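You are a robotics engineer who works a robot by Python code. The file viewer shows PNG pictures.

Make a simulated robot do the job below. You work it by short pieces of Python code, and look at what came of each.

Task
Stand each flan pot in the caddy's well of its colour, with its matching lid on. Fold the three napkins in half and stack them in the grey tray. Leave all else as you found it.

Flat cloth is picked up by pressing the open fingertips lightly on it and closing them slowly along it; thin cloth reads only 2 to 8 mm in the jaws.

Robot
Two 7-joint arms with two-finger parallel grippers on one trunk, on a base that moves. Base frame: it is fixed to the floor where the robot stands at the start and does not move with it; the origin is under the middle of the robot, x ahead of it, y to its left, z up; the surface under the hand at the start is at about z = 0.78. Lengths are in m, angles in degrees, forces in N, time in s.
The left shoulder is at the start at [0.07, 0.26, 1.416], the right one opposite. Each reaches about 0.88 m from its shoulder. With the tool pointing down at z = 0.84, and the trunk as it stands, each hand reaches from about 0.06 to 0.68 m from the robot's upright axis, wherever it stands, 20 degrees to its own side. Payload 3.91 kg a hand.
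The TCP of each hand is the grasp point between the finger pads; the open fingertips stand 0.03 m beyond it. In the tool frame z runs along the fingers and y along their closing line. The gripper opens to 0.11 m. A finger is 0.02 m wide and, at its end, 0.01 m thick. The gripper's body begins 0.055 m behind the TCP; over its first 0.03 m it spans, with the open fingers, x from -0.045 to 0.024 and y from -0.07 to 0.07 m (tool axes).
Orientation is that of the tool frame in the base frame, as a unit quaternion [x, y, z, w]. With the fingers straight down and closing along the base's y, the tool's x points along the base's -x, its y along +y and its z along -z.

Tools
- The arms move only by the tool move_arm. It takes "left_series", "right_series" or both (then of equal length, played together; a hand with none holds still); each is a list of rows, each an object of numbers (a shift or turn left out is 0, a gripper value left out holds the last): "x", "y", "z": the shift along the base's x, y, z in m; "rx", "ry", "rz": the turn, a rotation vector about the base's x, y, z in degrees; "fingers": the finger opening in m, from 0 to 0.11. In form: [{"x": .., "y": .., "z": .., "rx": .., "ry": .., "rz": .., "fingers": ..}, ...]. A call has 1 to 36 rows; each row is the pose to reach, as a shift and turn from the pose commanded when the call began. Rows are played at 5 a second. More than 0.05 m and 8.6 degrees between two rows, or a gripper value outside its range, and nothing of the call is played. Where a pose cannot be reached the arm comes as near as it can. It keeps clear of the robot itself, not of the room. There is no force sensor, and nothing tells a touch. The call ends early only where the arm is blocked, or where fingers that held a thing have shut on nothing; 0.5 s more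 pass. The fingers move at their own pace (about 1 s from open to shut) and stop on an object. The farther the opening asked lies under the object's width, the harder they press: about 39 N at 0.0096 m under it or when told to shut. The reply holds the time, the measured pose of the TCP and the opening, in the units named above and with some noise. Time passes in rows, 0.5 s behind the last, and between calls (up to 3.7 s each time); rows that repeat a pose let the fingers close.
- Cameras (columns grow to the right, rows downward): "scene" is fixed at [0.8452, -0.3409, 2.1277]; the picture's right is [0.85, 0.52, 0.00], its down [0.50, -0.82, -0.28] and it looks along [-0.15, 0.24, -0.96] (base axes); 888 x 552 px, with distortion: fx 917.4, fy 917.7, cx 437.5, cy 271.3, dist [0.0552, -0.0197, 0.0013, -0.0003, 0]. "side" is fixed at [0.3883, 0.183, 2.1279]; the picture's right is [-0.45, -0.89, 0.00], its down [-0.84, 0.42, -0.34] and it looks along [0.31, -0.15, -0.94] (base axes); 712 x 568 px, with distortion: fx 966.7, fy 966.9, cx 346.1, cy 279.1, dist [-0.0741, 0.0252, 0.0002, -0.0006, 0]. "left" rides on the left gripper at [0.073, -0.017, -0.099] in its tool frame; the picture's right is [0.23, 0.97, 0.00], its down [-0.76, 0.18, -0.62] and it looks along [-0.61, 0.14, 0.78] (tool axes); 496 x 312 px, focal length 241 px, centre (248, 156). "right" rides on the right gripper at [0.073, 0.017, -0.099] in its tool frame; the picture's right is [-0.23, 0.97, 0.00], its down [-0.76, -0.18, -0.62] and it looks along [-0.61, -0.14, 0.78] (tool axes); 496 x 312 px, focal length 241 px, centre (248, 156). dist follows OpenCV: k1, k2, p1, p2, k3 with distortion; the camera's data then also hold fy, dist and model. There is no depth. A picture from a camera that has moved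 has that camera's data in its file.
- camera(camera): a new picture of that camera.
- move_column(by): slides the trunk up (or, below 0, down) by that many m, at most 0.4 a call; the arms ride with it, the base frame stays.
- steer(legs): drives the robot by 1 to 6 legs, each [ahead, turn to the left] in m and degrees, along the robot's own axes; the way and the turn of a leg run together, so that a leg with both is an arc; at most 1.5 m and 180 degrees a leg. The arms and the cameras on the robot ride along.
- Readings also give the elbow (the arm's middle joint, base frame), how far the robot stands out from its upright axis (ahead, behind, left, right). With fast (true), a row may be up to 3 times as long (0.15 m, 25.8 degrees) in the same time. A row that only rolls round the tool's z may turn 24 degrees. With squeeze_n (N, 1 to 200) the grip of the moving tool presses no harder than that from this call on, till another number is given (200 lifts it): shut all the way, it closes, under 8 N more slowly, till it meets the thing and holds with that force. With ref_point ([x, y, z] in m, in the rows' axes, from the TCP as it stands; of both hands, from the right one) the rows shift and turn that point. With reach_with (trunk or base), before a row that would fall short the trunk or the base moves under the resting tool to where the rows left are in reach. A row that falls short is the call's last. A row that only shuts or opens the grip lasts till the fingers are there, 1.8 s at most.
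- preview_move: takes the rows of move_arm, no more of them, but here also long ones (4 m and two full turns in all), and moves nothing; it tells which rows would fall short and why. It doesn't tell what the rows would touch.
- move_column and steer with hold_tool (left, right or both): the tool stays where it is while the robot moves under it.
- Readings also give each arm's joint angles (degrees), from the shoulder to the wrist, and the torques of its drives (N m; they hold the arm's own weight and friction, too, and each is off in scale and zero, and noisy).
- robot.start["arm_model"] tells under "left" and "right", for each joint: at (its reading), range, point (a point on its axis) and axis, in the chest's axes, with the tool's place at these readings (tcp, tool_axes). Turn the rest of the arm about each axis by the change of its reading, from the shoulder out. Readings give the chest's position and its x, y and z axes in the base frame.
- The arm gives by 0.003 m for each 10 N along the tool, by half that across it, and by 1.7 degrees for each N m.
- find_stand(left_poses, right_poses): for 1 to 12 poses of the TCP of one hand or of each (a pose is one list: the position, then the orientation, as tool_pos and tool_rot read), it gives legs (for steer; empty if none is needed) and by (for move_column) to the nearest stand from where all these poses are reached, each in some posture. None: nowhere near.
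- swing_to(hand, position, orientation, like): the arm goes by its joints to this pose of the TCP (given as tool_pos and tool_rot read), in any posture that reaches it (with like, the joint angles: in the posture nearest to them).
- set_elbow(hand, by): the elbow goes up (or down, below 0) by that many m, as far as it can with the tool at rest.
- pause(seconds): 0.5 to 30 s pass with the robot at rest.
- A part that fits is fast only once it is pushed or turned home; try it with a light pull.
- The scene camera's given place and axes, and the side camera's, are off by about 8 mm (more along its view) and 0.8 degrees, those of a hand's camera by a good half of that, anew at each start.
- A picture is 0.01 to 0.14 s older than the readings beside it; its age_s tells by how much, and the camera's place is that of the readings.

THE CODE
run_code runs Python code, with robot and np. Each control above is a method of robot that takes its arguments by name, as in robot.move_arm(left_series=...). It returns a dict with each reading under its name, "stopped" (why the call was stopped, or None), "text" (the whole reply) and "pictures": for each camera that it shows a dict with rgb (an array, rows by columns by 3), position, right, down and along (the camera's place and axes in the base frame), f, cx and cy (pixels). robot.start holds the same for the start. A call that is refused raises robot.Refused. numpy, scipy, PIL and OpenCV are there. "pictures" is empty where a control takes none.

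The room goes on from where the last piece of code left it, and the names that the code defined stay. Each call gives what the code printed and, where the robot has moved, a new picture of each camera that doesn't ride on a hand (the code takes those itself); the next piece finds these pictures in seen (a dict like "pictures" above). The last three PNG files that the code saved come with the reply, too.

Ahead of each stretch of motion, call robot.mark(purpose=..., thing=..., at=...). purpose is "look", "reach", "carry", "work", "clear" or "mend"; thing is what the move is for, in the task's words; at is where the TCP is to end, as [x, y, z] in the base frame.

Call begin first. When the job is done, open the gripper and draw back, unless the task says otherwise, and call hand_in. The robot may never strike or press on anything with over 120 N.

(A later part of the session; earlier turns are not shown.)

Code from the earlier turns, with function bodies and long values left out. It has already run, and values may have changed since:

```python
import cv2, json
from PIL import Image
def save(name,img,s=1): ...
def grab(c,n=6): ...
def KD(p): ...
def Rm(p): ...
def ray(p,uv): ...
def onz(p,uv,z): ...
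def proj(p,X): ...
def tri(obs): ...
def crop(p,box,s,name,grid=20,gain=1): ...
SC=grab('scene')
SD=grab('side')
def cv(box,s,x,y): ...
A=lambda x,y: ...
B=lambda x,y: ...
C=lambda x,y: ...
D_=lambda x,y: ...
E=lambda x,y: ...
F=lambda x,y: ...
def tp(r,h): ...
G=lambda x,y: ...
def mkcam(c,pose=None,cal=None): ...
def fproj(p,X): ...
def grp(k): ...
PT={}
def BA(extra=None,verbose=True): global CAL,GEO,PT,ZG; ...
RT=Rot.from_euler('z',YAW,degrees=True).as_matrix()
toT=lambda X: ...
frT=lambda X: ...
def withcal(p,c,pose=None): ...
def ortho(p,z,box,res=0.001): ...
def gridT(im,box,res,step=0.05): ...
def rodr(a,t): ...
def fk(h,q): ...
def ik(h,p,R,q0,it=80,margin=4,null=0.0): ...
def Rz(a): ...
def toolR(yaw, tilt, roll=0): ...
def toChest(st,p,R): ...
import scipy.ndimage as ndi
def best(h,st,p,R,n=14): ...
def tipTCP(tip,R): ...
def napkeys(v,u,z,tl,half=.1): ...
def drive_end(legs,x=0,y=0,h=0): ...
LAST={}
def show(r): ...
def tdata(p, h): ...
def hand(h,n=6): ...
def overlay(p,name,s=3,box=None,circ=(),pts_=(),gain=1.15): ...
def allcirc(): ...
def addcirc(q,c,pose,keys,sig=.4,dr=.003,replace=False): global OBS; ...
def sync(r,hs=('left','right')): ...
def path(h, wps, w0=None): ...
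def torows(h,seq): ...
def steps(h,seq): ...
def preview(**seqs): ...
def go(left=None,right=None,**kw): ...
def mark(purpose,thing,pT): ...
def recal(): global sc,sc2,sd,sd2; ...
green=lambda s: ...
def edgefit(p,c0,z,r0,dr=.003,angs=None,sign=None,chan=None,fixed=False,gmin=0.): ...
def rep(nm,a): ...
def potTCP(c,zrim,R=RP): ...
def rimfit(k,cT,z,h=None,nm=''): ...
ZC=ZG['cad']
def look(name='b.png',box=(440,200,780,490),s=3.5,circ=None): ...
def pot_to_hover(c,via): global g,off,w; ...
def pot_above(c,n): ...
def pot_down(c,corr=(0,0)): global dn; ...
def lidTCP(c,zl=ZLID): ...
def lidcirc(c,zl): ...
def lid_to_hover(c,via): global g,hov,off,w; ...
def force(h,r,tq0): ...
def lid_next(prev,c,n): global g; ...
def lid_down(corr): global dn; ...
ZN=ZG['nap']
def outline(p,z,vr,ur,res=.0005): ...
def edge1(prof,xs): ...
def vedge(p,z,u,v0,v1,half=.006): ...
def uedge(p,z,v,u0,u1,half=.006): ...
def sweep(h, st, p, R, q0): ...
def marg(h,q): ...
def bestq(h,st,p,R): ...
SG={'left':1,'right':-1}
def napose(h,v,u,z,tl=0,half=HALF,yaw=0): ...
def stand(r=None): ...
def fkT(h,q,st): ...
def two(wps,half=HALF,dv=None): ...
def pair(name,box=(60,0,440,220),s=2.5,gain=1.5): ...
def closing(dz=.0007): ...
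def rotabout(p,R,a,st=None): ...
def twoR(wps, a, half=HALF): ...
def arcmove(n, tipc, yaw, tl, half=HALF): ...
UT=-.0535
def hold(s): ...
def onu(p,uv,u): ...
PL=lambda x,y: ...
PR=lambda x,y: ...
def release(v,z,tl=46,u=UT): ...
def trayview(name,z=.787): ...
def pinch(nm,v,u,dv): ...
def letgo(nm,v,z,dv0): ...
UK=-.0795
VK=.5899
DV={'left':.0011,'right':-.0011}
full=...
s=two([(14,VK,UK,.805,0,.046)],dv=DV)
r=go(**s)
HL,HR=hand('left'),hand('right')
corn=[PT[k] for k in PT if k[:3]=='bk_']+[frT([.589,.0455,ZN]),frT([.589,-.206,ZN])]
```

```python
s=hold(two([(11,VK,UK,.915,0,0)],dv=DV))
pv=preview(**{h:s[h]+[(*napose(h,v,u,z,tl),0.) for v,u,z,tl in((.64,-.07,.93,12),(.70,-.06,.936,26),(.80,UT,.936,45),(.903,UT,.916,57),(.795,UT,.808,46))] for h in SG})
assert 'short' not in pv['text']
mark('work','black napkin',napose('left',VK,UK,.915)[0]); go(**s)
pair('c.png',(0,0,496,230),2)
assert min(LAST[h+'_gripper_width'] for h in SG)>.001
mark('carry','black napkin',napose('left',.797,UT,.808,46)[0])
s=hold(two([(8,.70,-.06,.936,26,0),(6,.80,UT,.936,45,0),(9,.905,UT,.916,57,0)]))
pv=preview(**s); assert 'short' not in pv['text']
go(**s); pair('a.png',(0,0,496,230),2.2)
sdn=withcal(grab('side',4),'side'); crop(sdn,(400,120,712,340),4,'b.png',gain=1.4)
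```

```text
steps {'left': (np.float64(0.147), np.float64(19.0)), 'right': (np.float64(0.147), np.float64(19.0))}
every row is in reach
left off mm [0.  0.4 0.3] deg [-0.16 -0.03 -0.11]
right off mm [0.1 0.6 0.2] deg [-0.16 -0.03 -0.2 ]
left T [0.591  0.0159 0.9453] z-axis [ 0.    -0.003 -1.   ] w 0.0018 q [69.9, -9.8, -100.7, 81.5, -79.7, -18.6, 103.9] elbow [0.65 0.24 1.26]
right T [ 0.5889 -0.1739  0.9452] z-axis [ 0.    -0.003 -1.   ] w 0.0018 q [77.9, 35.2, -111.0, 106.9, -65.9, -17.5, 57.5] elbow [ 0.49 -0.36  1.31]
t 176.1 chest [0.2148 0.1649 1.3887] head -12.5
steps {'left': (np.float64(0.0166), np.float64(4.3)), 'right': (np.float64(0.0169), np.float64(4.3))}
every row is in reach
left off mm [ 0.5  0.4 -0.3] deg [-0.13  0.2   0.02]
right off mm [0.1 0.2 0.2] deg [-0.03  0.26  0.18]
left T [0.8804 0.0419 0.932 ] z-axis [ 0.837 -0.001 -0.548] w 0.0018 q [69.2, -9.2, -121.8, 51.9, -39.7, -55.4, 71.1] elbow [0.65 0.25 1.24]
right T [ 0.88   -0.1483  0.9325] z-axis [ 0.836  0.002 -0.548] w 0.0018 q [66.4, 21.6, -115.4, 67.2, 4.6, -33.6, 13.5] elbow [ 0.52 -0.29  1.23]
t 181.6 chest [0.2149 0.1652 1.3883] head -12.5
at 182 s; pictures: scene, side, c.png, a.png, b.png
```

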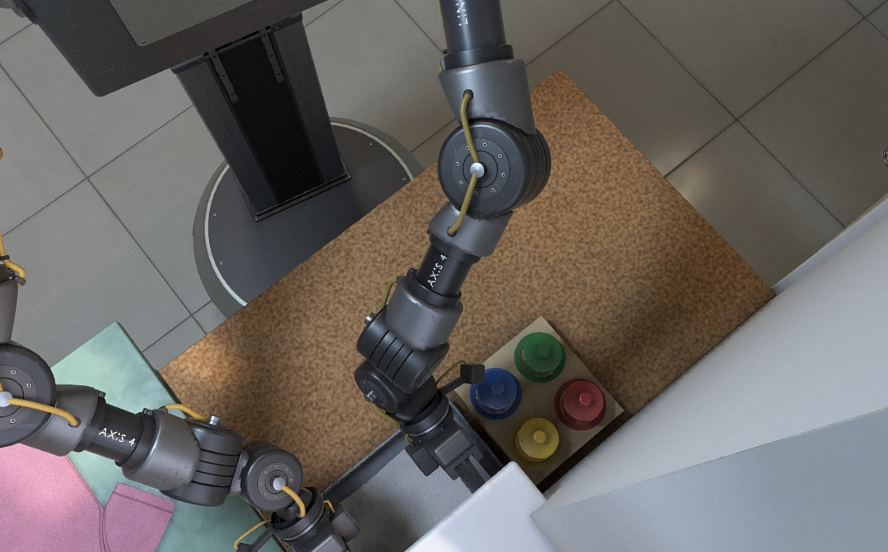

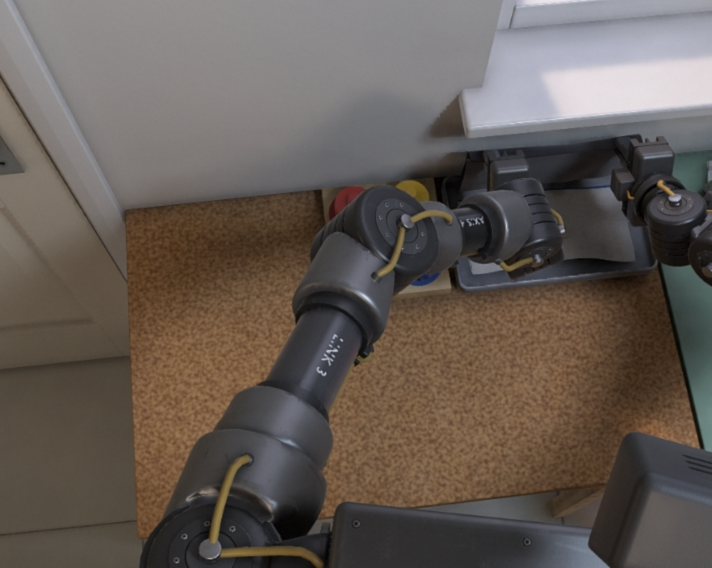

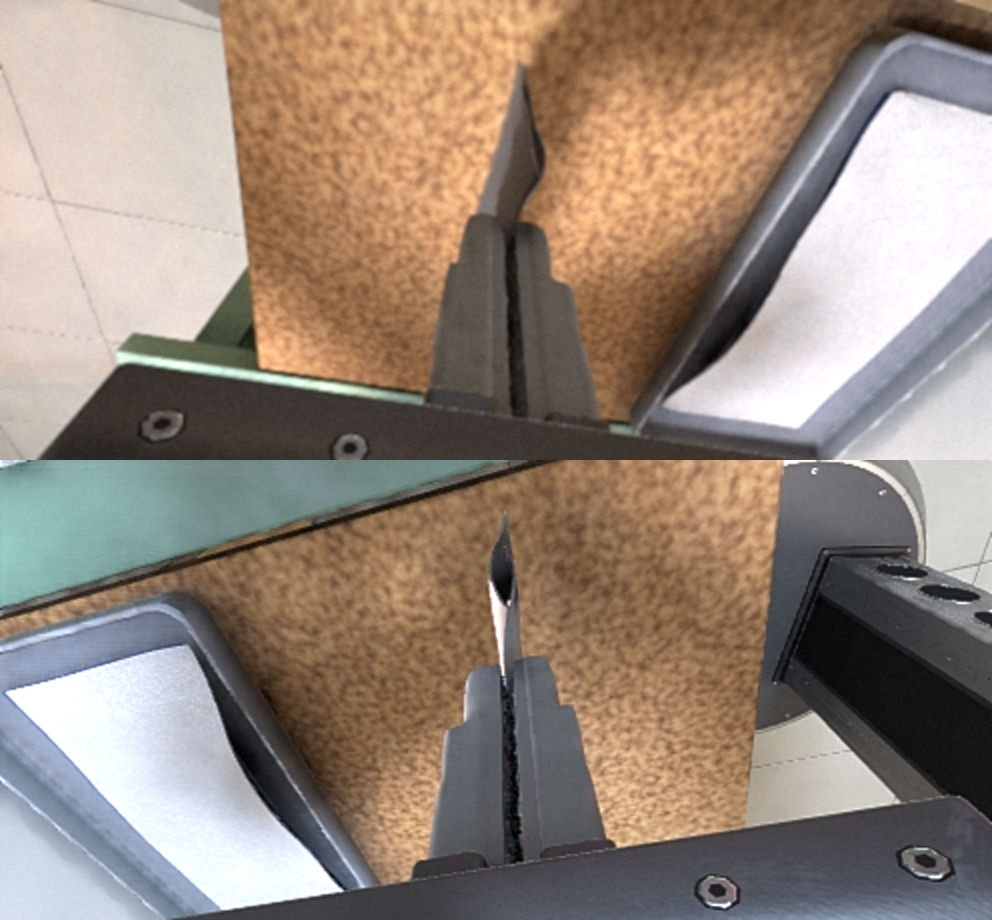

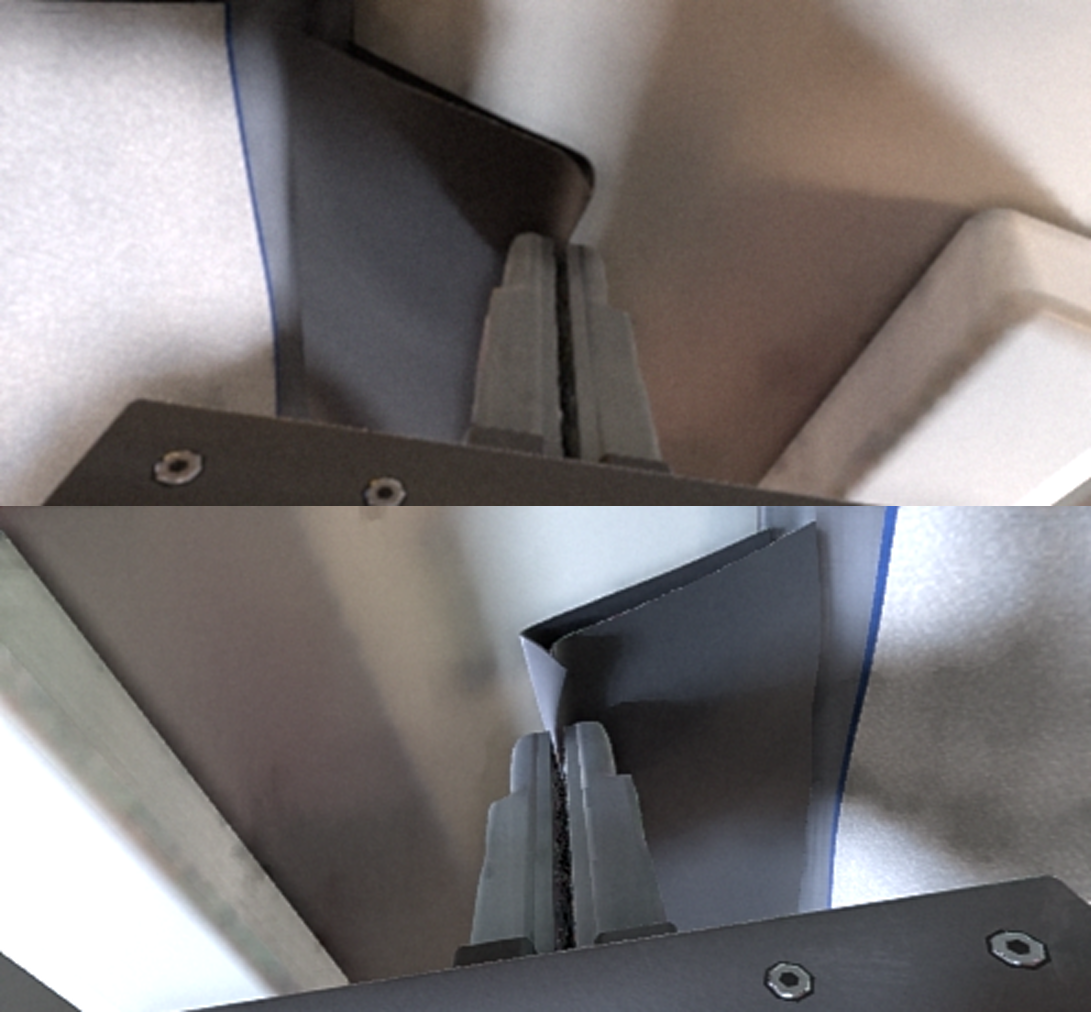

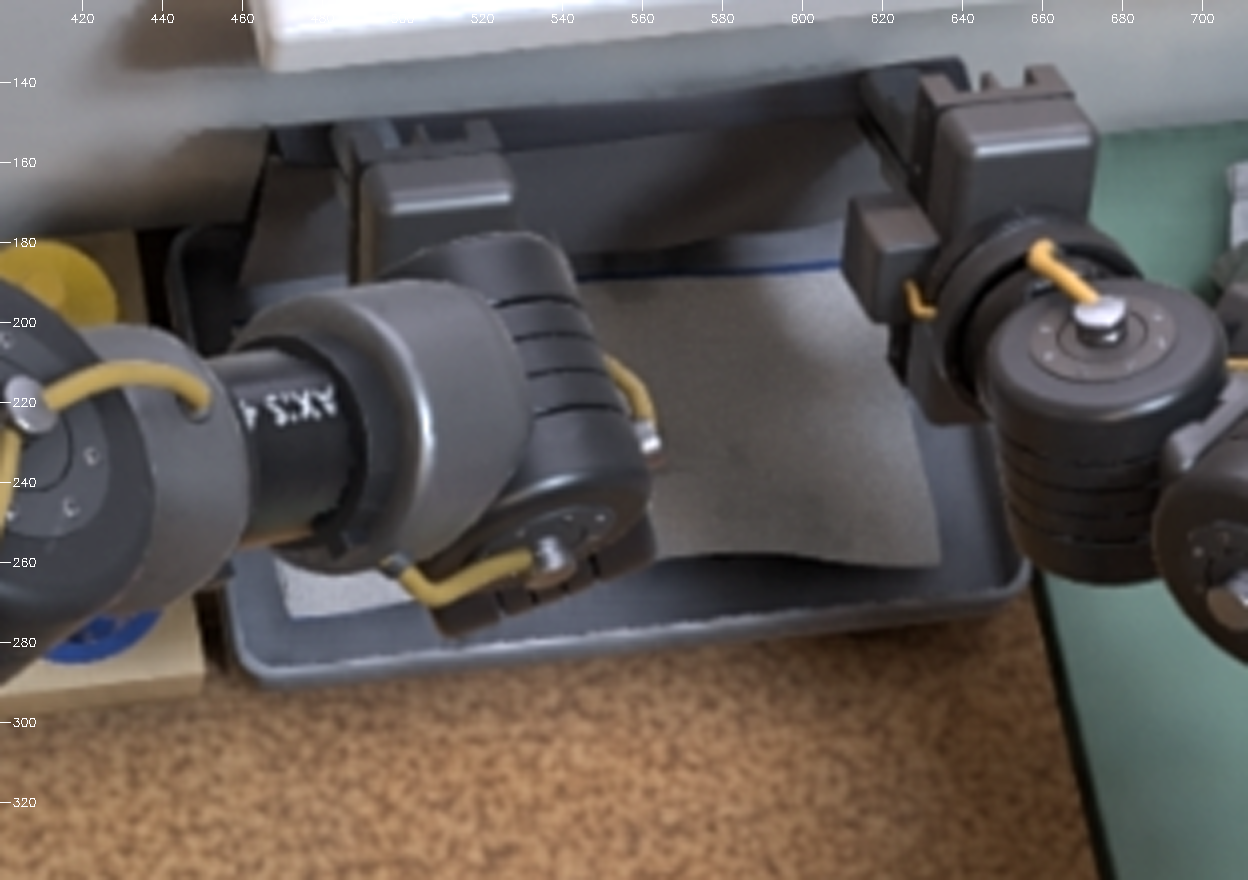

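```python
s=hold(two([(2,.903,UT,.909,57,0),(5,.871,UT,.883,55,0),(11,.796,UT,.8075,46,0)]))
pv=preview(**s); assert 'short' not in pv['text']
go(**s); pair('a.png',(0,0,496,230),2.2)
sdn=withcal(grab('side',4),'side'); crop(sdn,(400,120,712,340),4,'b.png',gain=1.4)
```

```text
steps {'left': (np.float64(0.0123), np.float64(1.1)), 'right': (np.float64(0.0123), np.float64(1.1))}
every row is in reach
left off mm [0.5 0.8 0.2] deg [-0.18  0.32 -0.14]
right off mm [-0.4  0.7 -0.2] deg [-0.01 -0.17  0.07]
left T [0.775  0.0423 0.8285] z-axis [ 0.715 -0.004 -0.699] w 0.0018 q [58.0, -11.0, -121.4, 51.1, -39.1, -55.1, 72.2] elbow [0.61 0.24 1.18]
right T [ 0.774  -0.1478  0.8281] z-axis [ 0.721  0.001 -0.693] w 0.0018 q [58.3, 24.1, -119.6, 71.6, 5.2, -36.1, 14.6] elbow [ 0.49 -0.29  1.19]
t 186.0 chest [0.2149 0.1653 1.3893] head -12.5
at 186 s; pictures: scene, side, a.png, b.png
```

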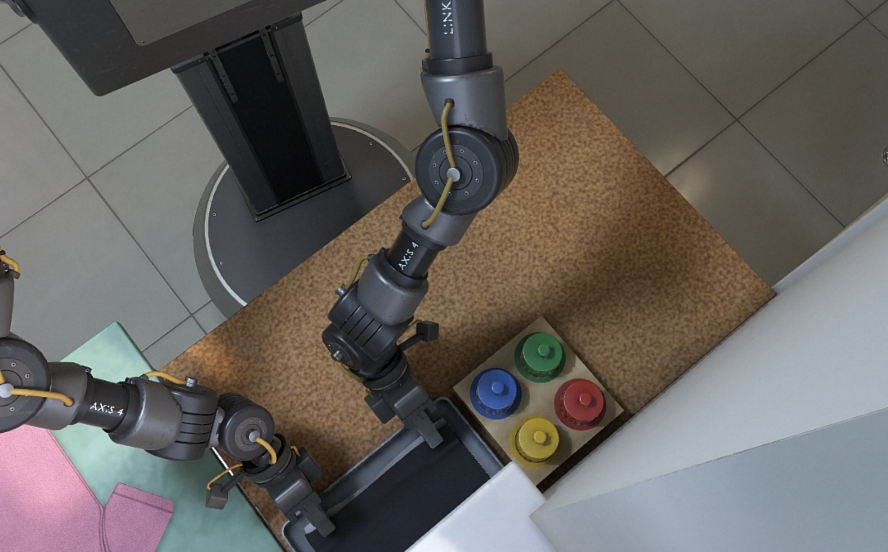

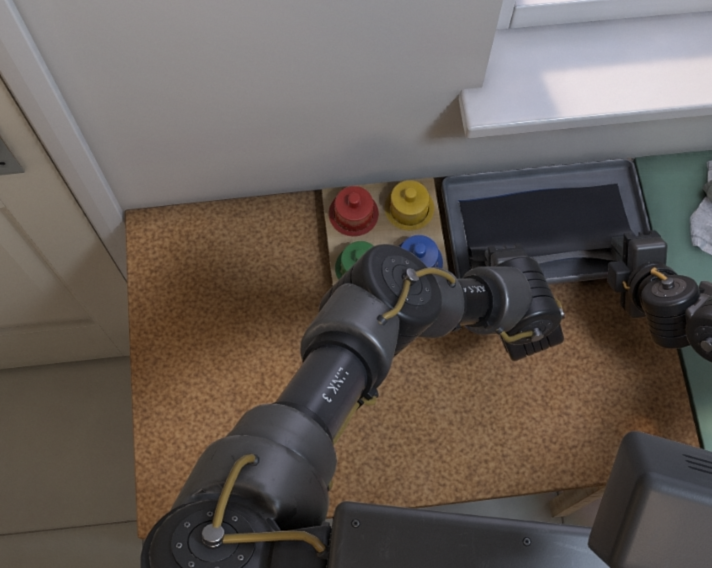

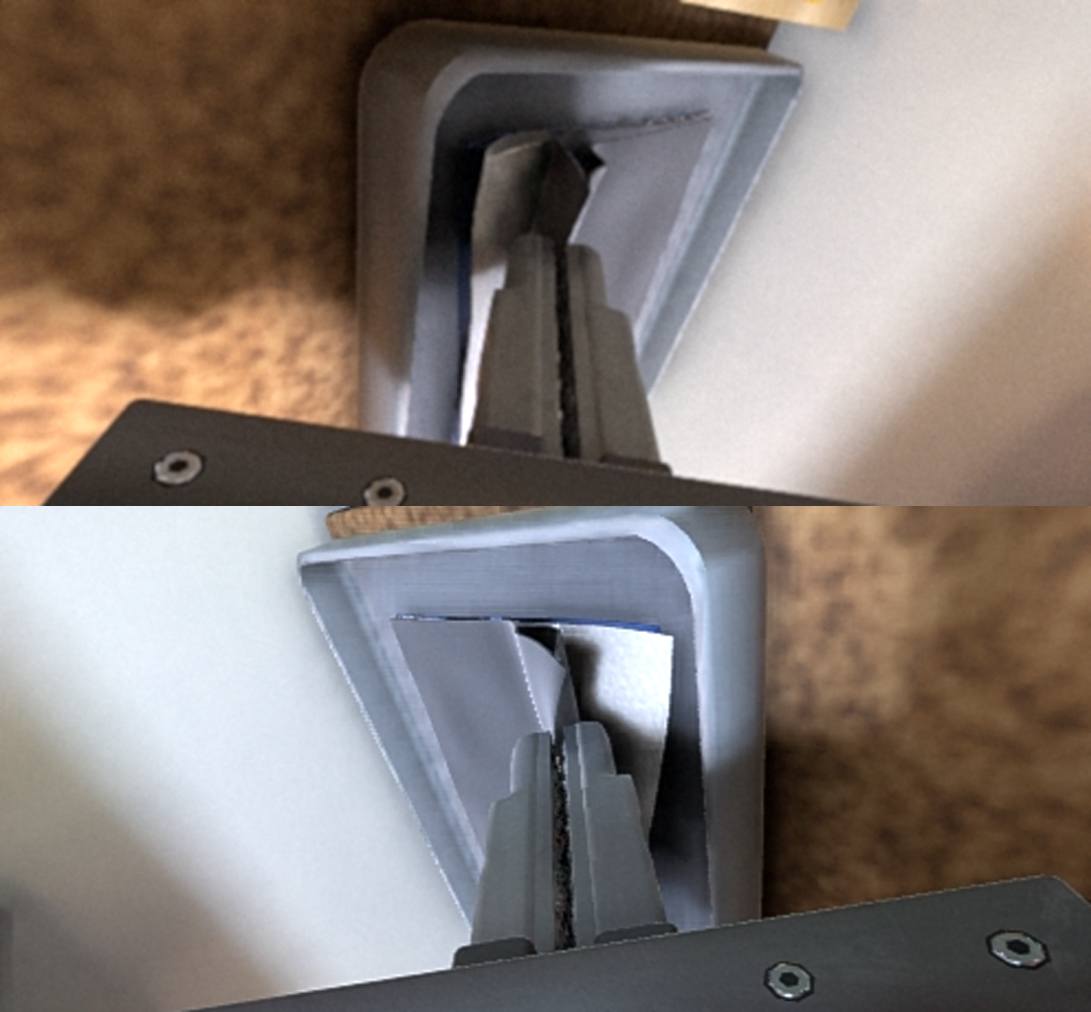

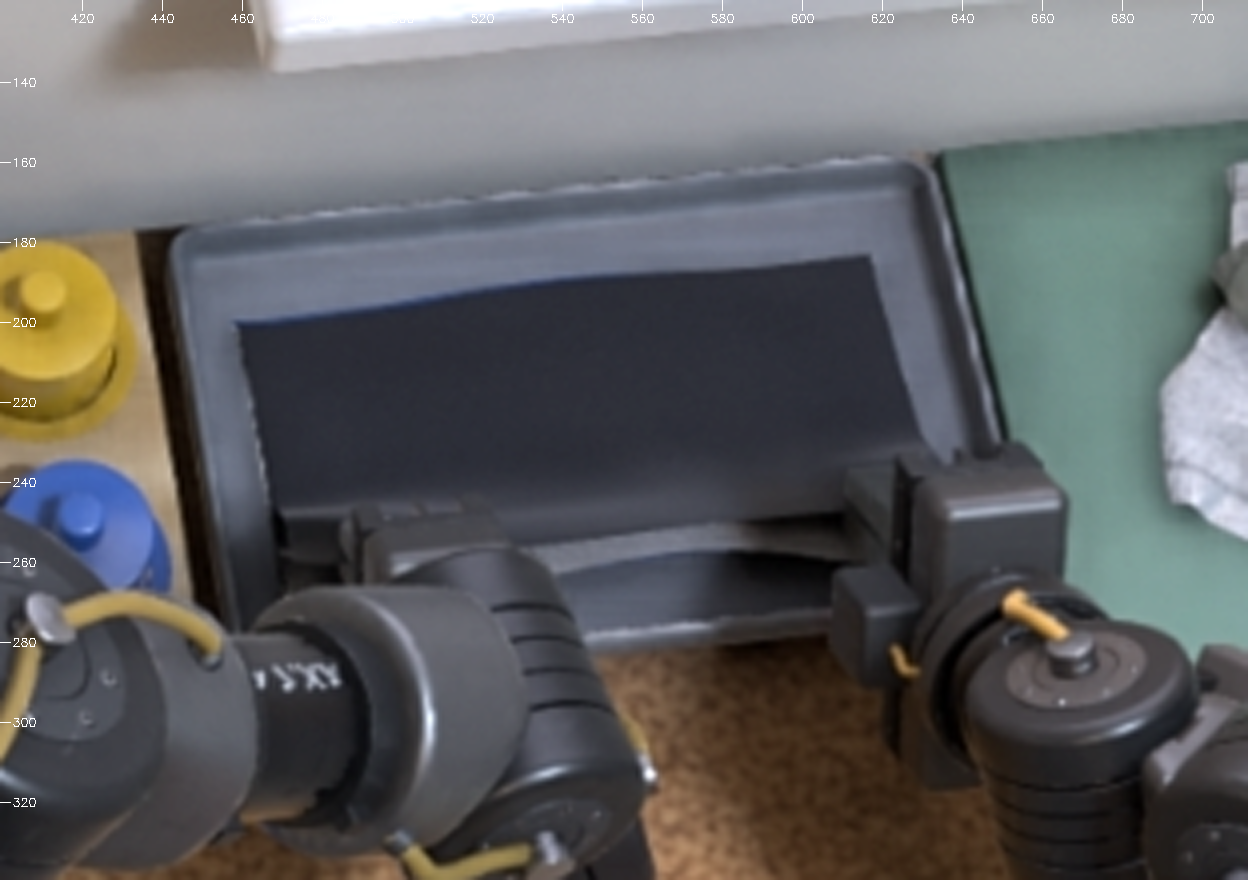

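```python
letgo('black napkin',.796,.8075,-.003)
pair('a.png',(0,0,496,230),2.2,gain=1.3); scn,sdn=trayview('b.png',.79)
```

```text
left off mm [ 0.7  1.  -0.1] deg [-0.18  0.32 -0.14]
right off mm [ 0.3  0.7 -0.1] deg [0.14 0.04 0.06]
left T [0.7304 0.0425 0.8685] z-axis [ 0.715 -0.004 -0.699] w 0.016 q [57.7, -7.1, -110.0, 66.7, -55.1, -68.9, 80.2] elbow [0.62 0.26 1.18]
right T [ 0.73   -0.1478  0.8685] z-axis [ 0.719  0.002 -0.695] w 0.016 q [62.0, 31.3, -121.8, 89.1, 7.3, -45.8, 12.3] elbow [ 0.47 -0.34  1.22]
t 188.1 chest [0.2149 0.1653 1.3885] head -12.5
at 188 s; pictures: scene, side, a.png, b.png
```

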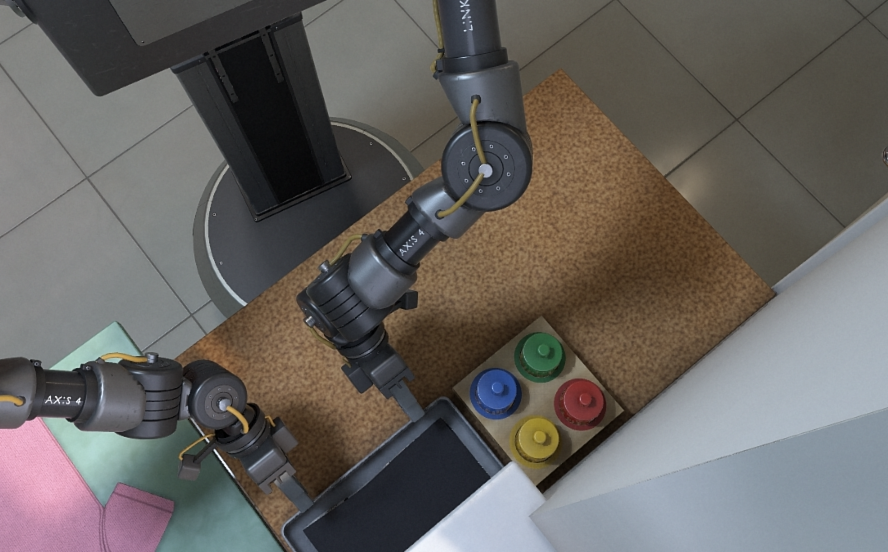

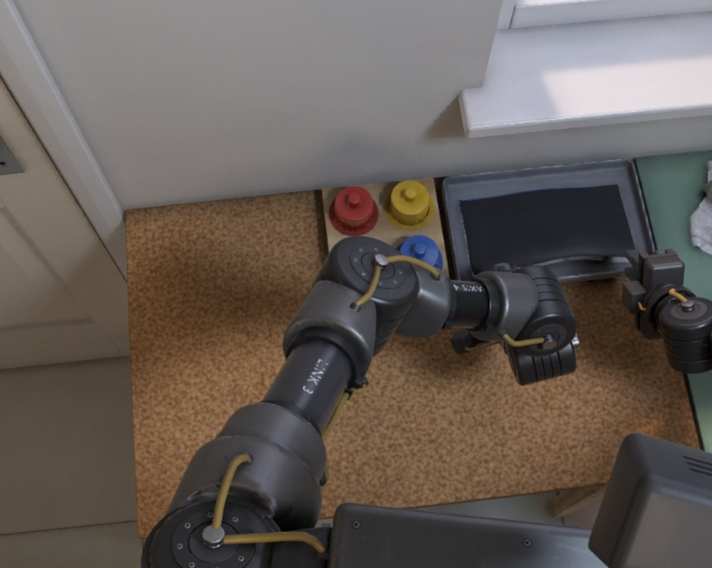

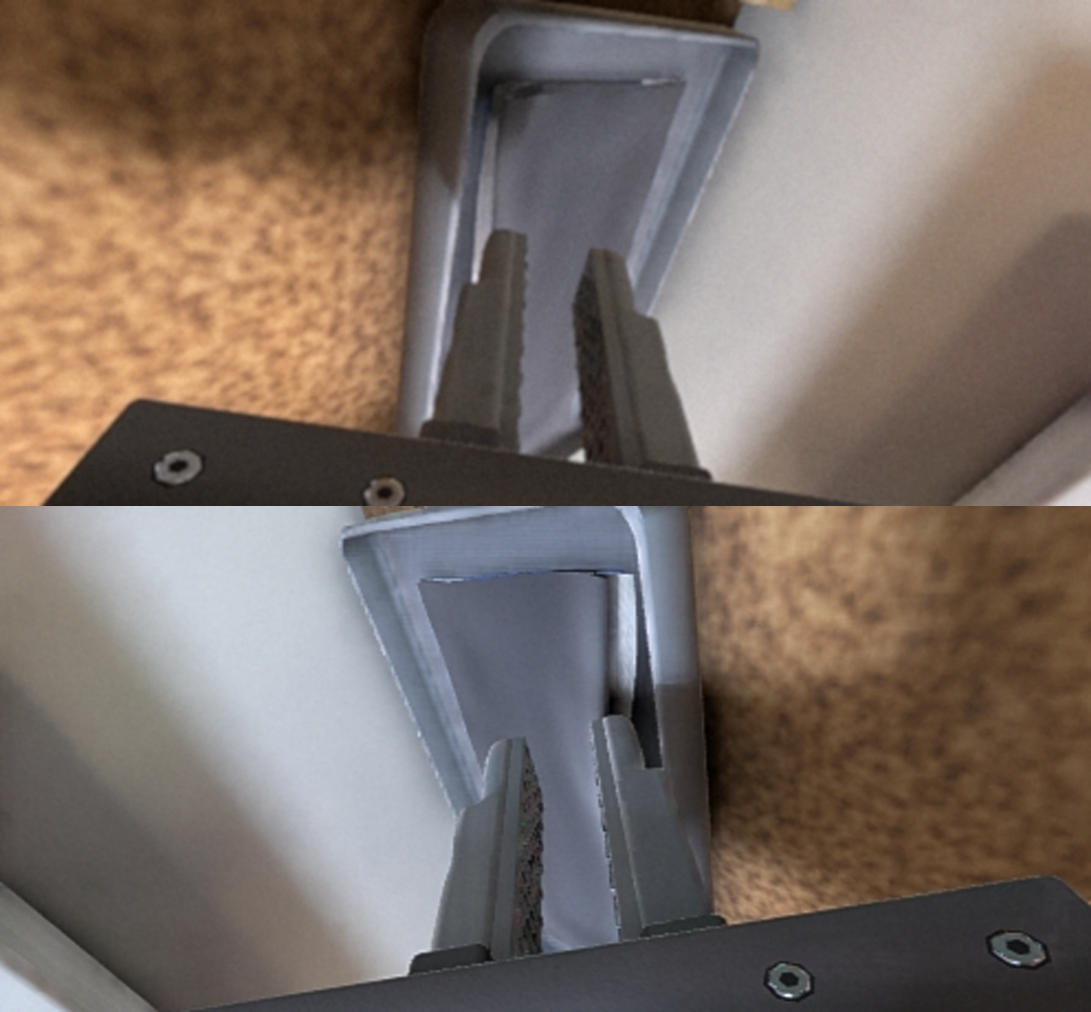

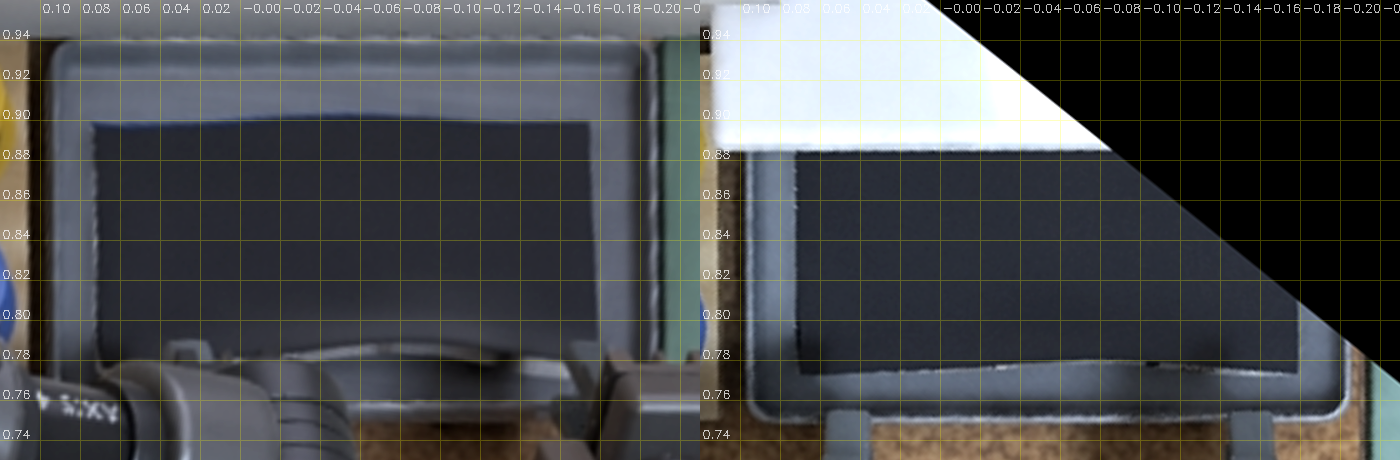

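```python
scn=withcal(grab('scene',8),'scene'); sdn=withcal(grab('side',8),'side')
crop(sdn,(450,165,660,295),6,'a.png',gain=2.0); crop(scn,(270,385,520,552),5,'b.png',gain=1.6)
HL,HR=hand('left',8),hand('right',8)
Image.fromarray(np.hstack([cv2.resize(np.clip(q['rgb'][10:215,170:350]*1.5,0,255).astype(np.uint8),None,fx=4,fy=4,interpolation=cv2.INTER_CUBIC) for q in(HL,HR)])).save('c.png')
def darkedge(p,z,u):
    im,box,res=outline(p,z,(.762,.81),(u-.003,u+.003)); prof=ndi.gaussian_filter1d(im.mean((1,2)),1.5); vs=np.arange(.81,.762,-res)[:len(prof)]
    g=np.gradient(prof); return vs[np.argmax(g)]
cs_,cd_=toT(scn['position']),toT(sdn['position'])
for u in(-.04,-.06,-.08,-.10,-.145,-.16):
    a,b=darkedge(scn,.8,u),darkedge(sdn,.8,u); ka=(a-cs_[0])/(cs_[2]-.8); kb=(b-cd_[0])/(cd_[2]-.8); dz=(b-a)/(kb-ka); print(u,round(a,4),round(b,4),'z',round(.8+dz,4))
```

```text
-0.04 0.7795 0.7815 z 0.8043
-0.06 0.7805 0.784 z 0.8076
-0.08 0.7815 0.7845 z 0.8065
-0.1 0.781 0.7835 z 0.8054
-0.145 0.777 0.7775 z 0.8011
-0.16 0.7755 0.774 z 0.7967
at 188 s; pictures: a.png, b.png, c.png
```

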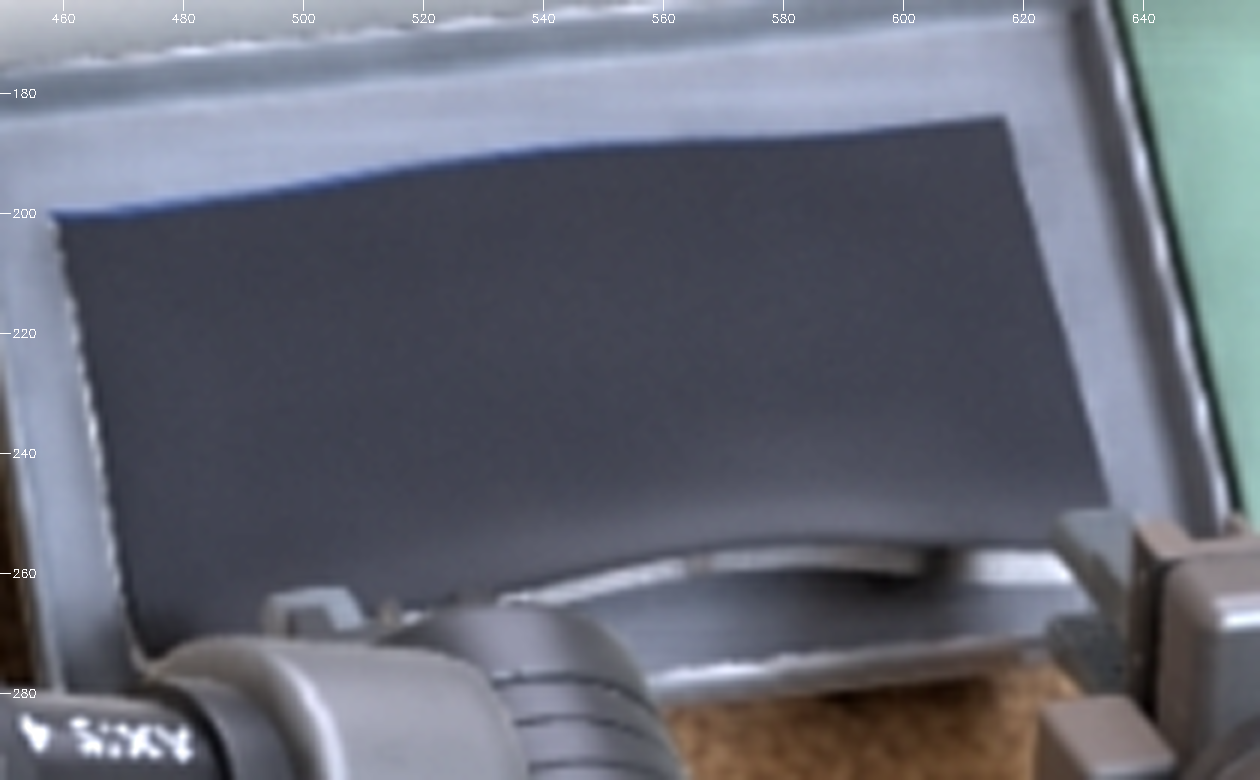

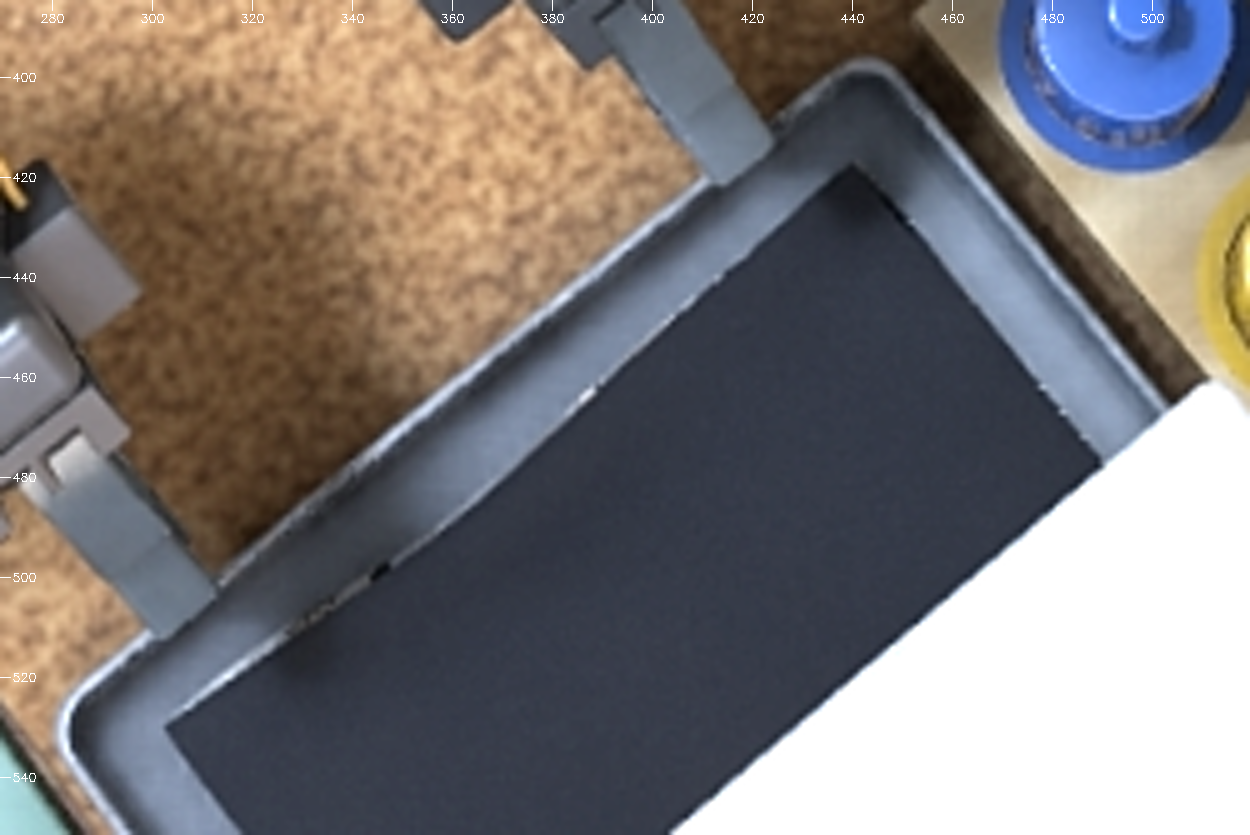

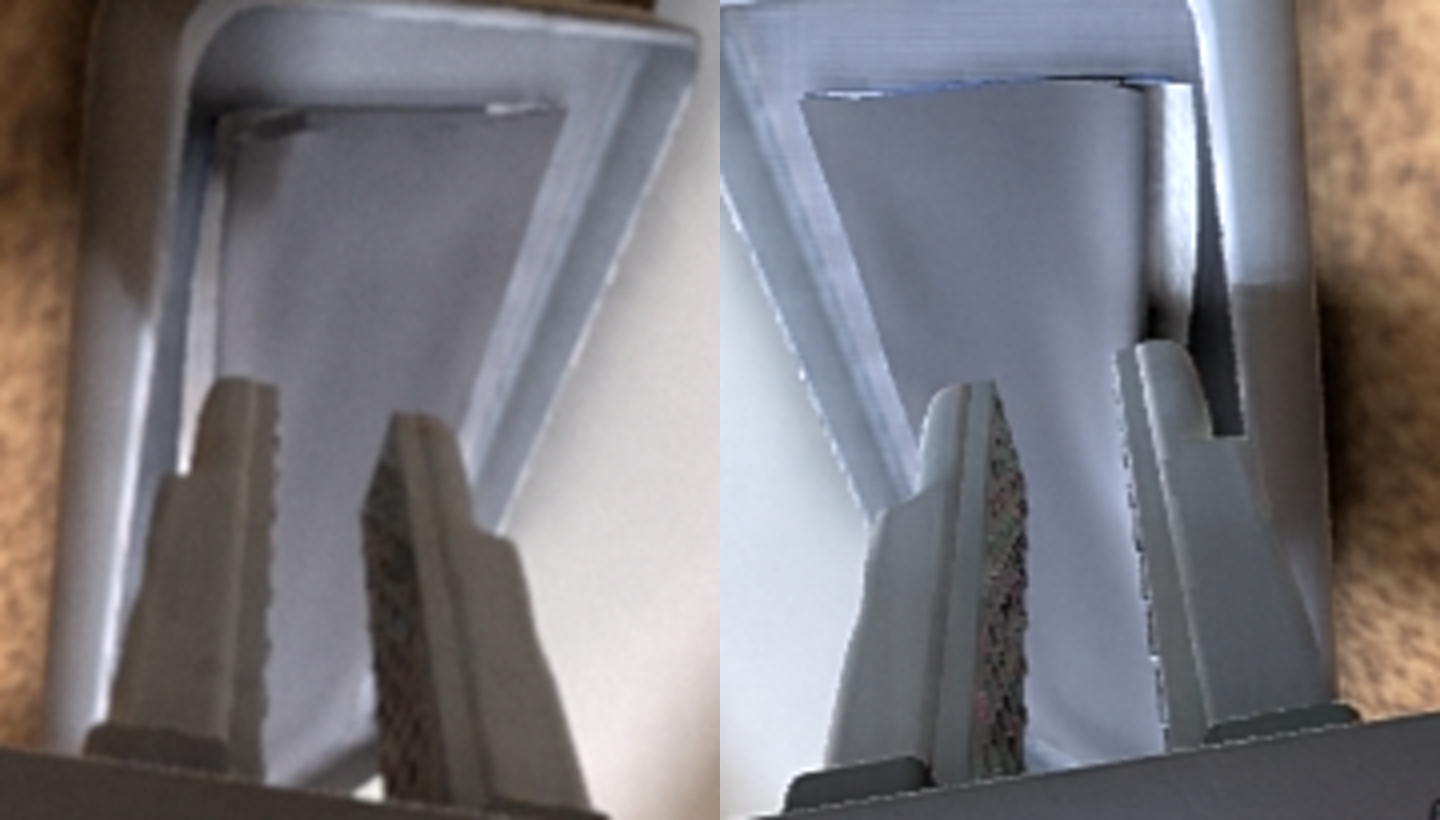

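```python
s={}
for h,u in(('left',.10),('right',-.17)):
    R=toolR(0,25,90*SG[h]); s[h]=path(h,[(10,tipTCP((.63,u,.95),R),R,.09)])
pv=preview(**s); assert 'short' not in pv['text']
mark('clear','black napkin',s['left'][-1][0]); go(**s)
scn,sdn=trayview('a.png',.79)
for c in 'gbry':
    a=edgefit(scn,PT['pot_'+c],.8472,.0276,.0015,fixed=True); print(c,'lid centre off pot, mm',((a[0]-PT['pot_'+c])@RT*1000).round(1)[:2],'well',((edgefit(scn,PT['well_'+c],ZC,.0372,.002,fixed=True)[0]-PT['well_'+c])@RT*1000).round(1)[:2])
pair('b.png',(0,0,496,230),2.2,gain=1.3)
both=np.vstack([np.hstack([SC['rgb'],scn['rgb']]),np.pad(np.hstack([SD['rgb'],sdn['rgb']]),((0,0),(0,352),(0,0)))]); Image.fromarray(both).save('c.png')
```

```text
steps {'left': (np.float64(0.0247), np.float64(3.1)), 'right': (np.float64(0.0233), np.float64(3.1))}
left hand would fall short: row 7, 8, 9, 10 (row 7: the arm would meet the robot's body; short by 0.017 m and 2.0 degrees; the last pose is in reach with the trunk moved by -0.05 m; with reach_with the robot looks for a place from which the rows are in reach)
Traceback (most recent call last):
  File "code65", line 5, in <module>
    pv=preview(**s); assert 'short' not in pv['text']
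                            ^^^^^^^^^^^^^^^^^^^^^^^^^
AssertionError
at 188 s; pictures: scene, side
```

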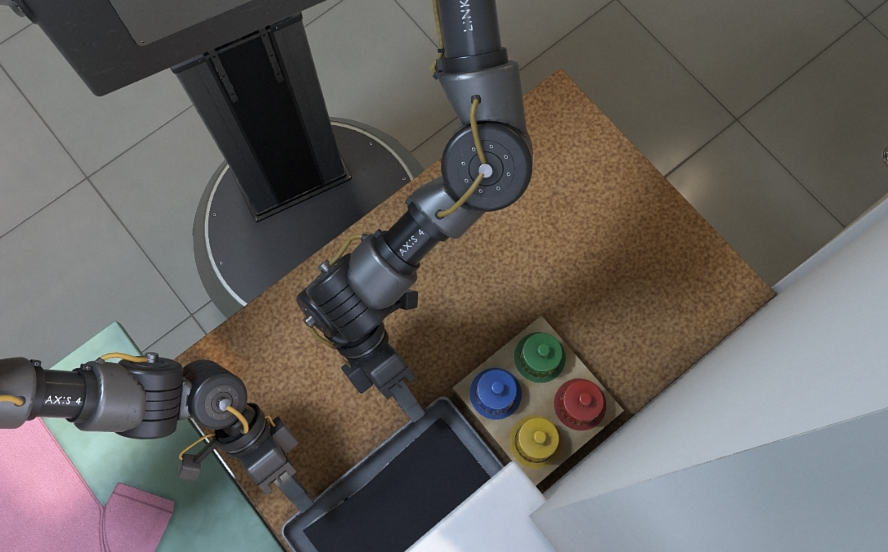

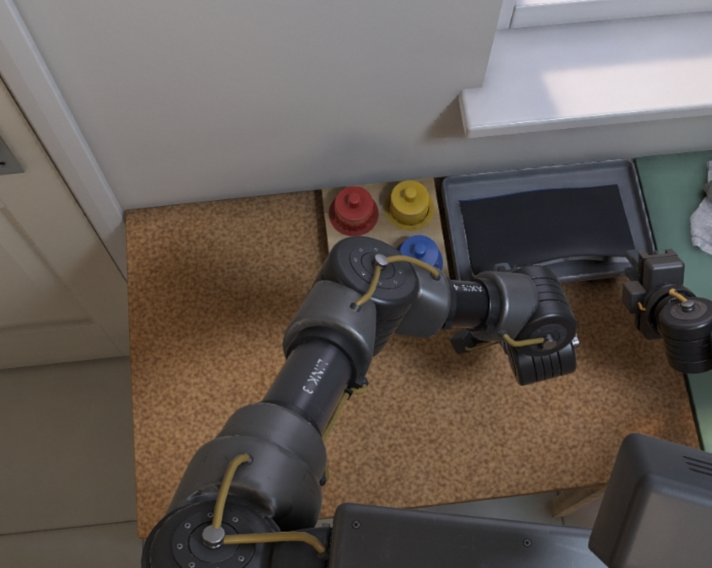

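```python
s={}
for h,u in(('left',.14),('right',-.17)):
    R=toolR(0,5,90*SG[h]); s[h]=path(h,[(11,tipTCP((.62,u,.92),R),R,.10)])
pv=preview(**s); assert 'short' not in pv['text']
mark('clear','black napkin',s['left'][-1][0]); go(**s)
scn,sdn=trayview('a.png',.79)
for c in 'gbry':
    a=edgefit(scn,PT['pot_'+c],.8472,.0276,.0015,fixed=True); print(c,'lid centre off pot, mm',((a[0]-PT['pot_'+c])@RT*1000).round(1)[:2],'well',((edgefit(scn,PT['well_'+c],ZC,.0372,.002,fixed=True)[0]-PT['well_'+c])@RT*1000).round(1)[:2])
pair('b.png',(0,0,496,230),2.2,gain=1.3)
both=np.vstack([np.hstack([SC['rgb'],scn['rgb']]),np.pad(np.hstack([SD['rgb'],sdn['rgb']]),((0,0),(0,352),(0,0)))]); Image.fromarray(both).save('c.png')
```

```text
steps {'left': (np.float64(0.0231), np.float64(5.6)), 'right': (np.float64(0.0191), np.float64(5.6))}
every row is in reach
left off mm [ 0.2  0.4 -0.4] deg [-0.11  0.04 -0.14]
right off mm [ 0.  -0.1  0.1] deg [-0.02 -0.03  0.02]
left T [0.6176 0.1404 0.9495] z-axis [ 0.086 -0.002 -0.996] w 0.1004 q [76.4, 6.4, -110.7, 106.0, -74.0, -23.6, 112.2] elbow [0.7  0.34 1.29]
right T [ 0.6174 -0.1701  0.95  ] z-axis [ 0.088 -0.    -0.996] w 0.0996 q [78.0, 34.8, -109.6, 105.4, -63.8, -20.6, 55.5] elbow [ 0.5  -0.36  1.31]
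t 190.8 chest [0.2148 0.1648 1.389 ] head -12.5
g lid centre off pot, mm [-0.4  0.1] well [-0.1 -0. ]
b lid centre off pot, mm [-0.1  0.4] well [-0.1 -0. ]
r lid centre off pot, mm [-0.1  0. ] well [-0. -0.]
y lid centre off pot, mm [0.1 0.6] well [-0.1 -0.2]
at 191 s; pictures: scene, side, a.png, b.png, c.png
```

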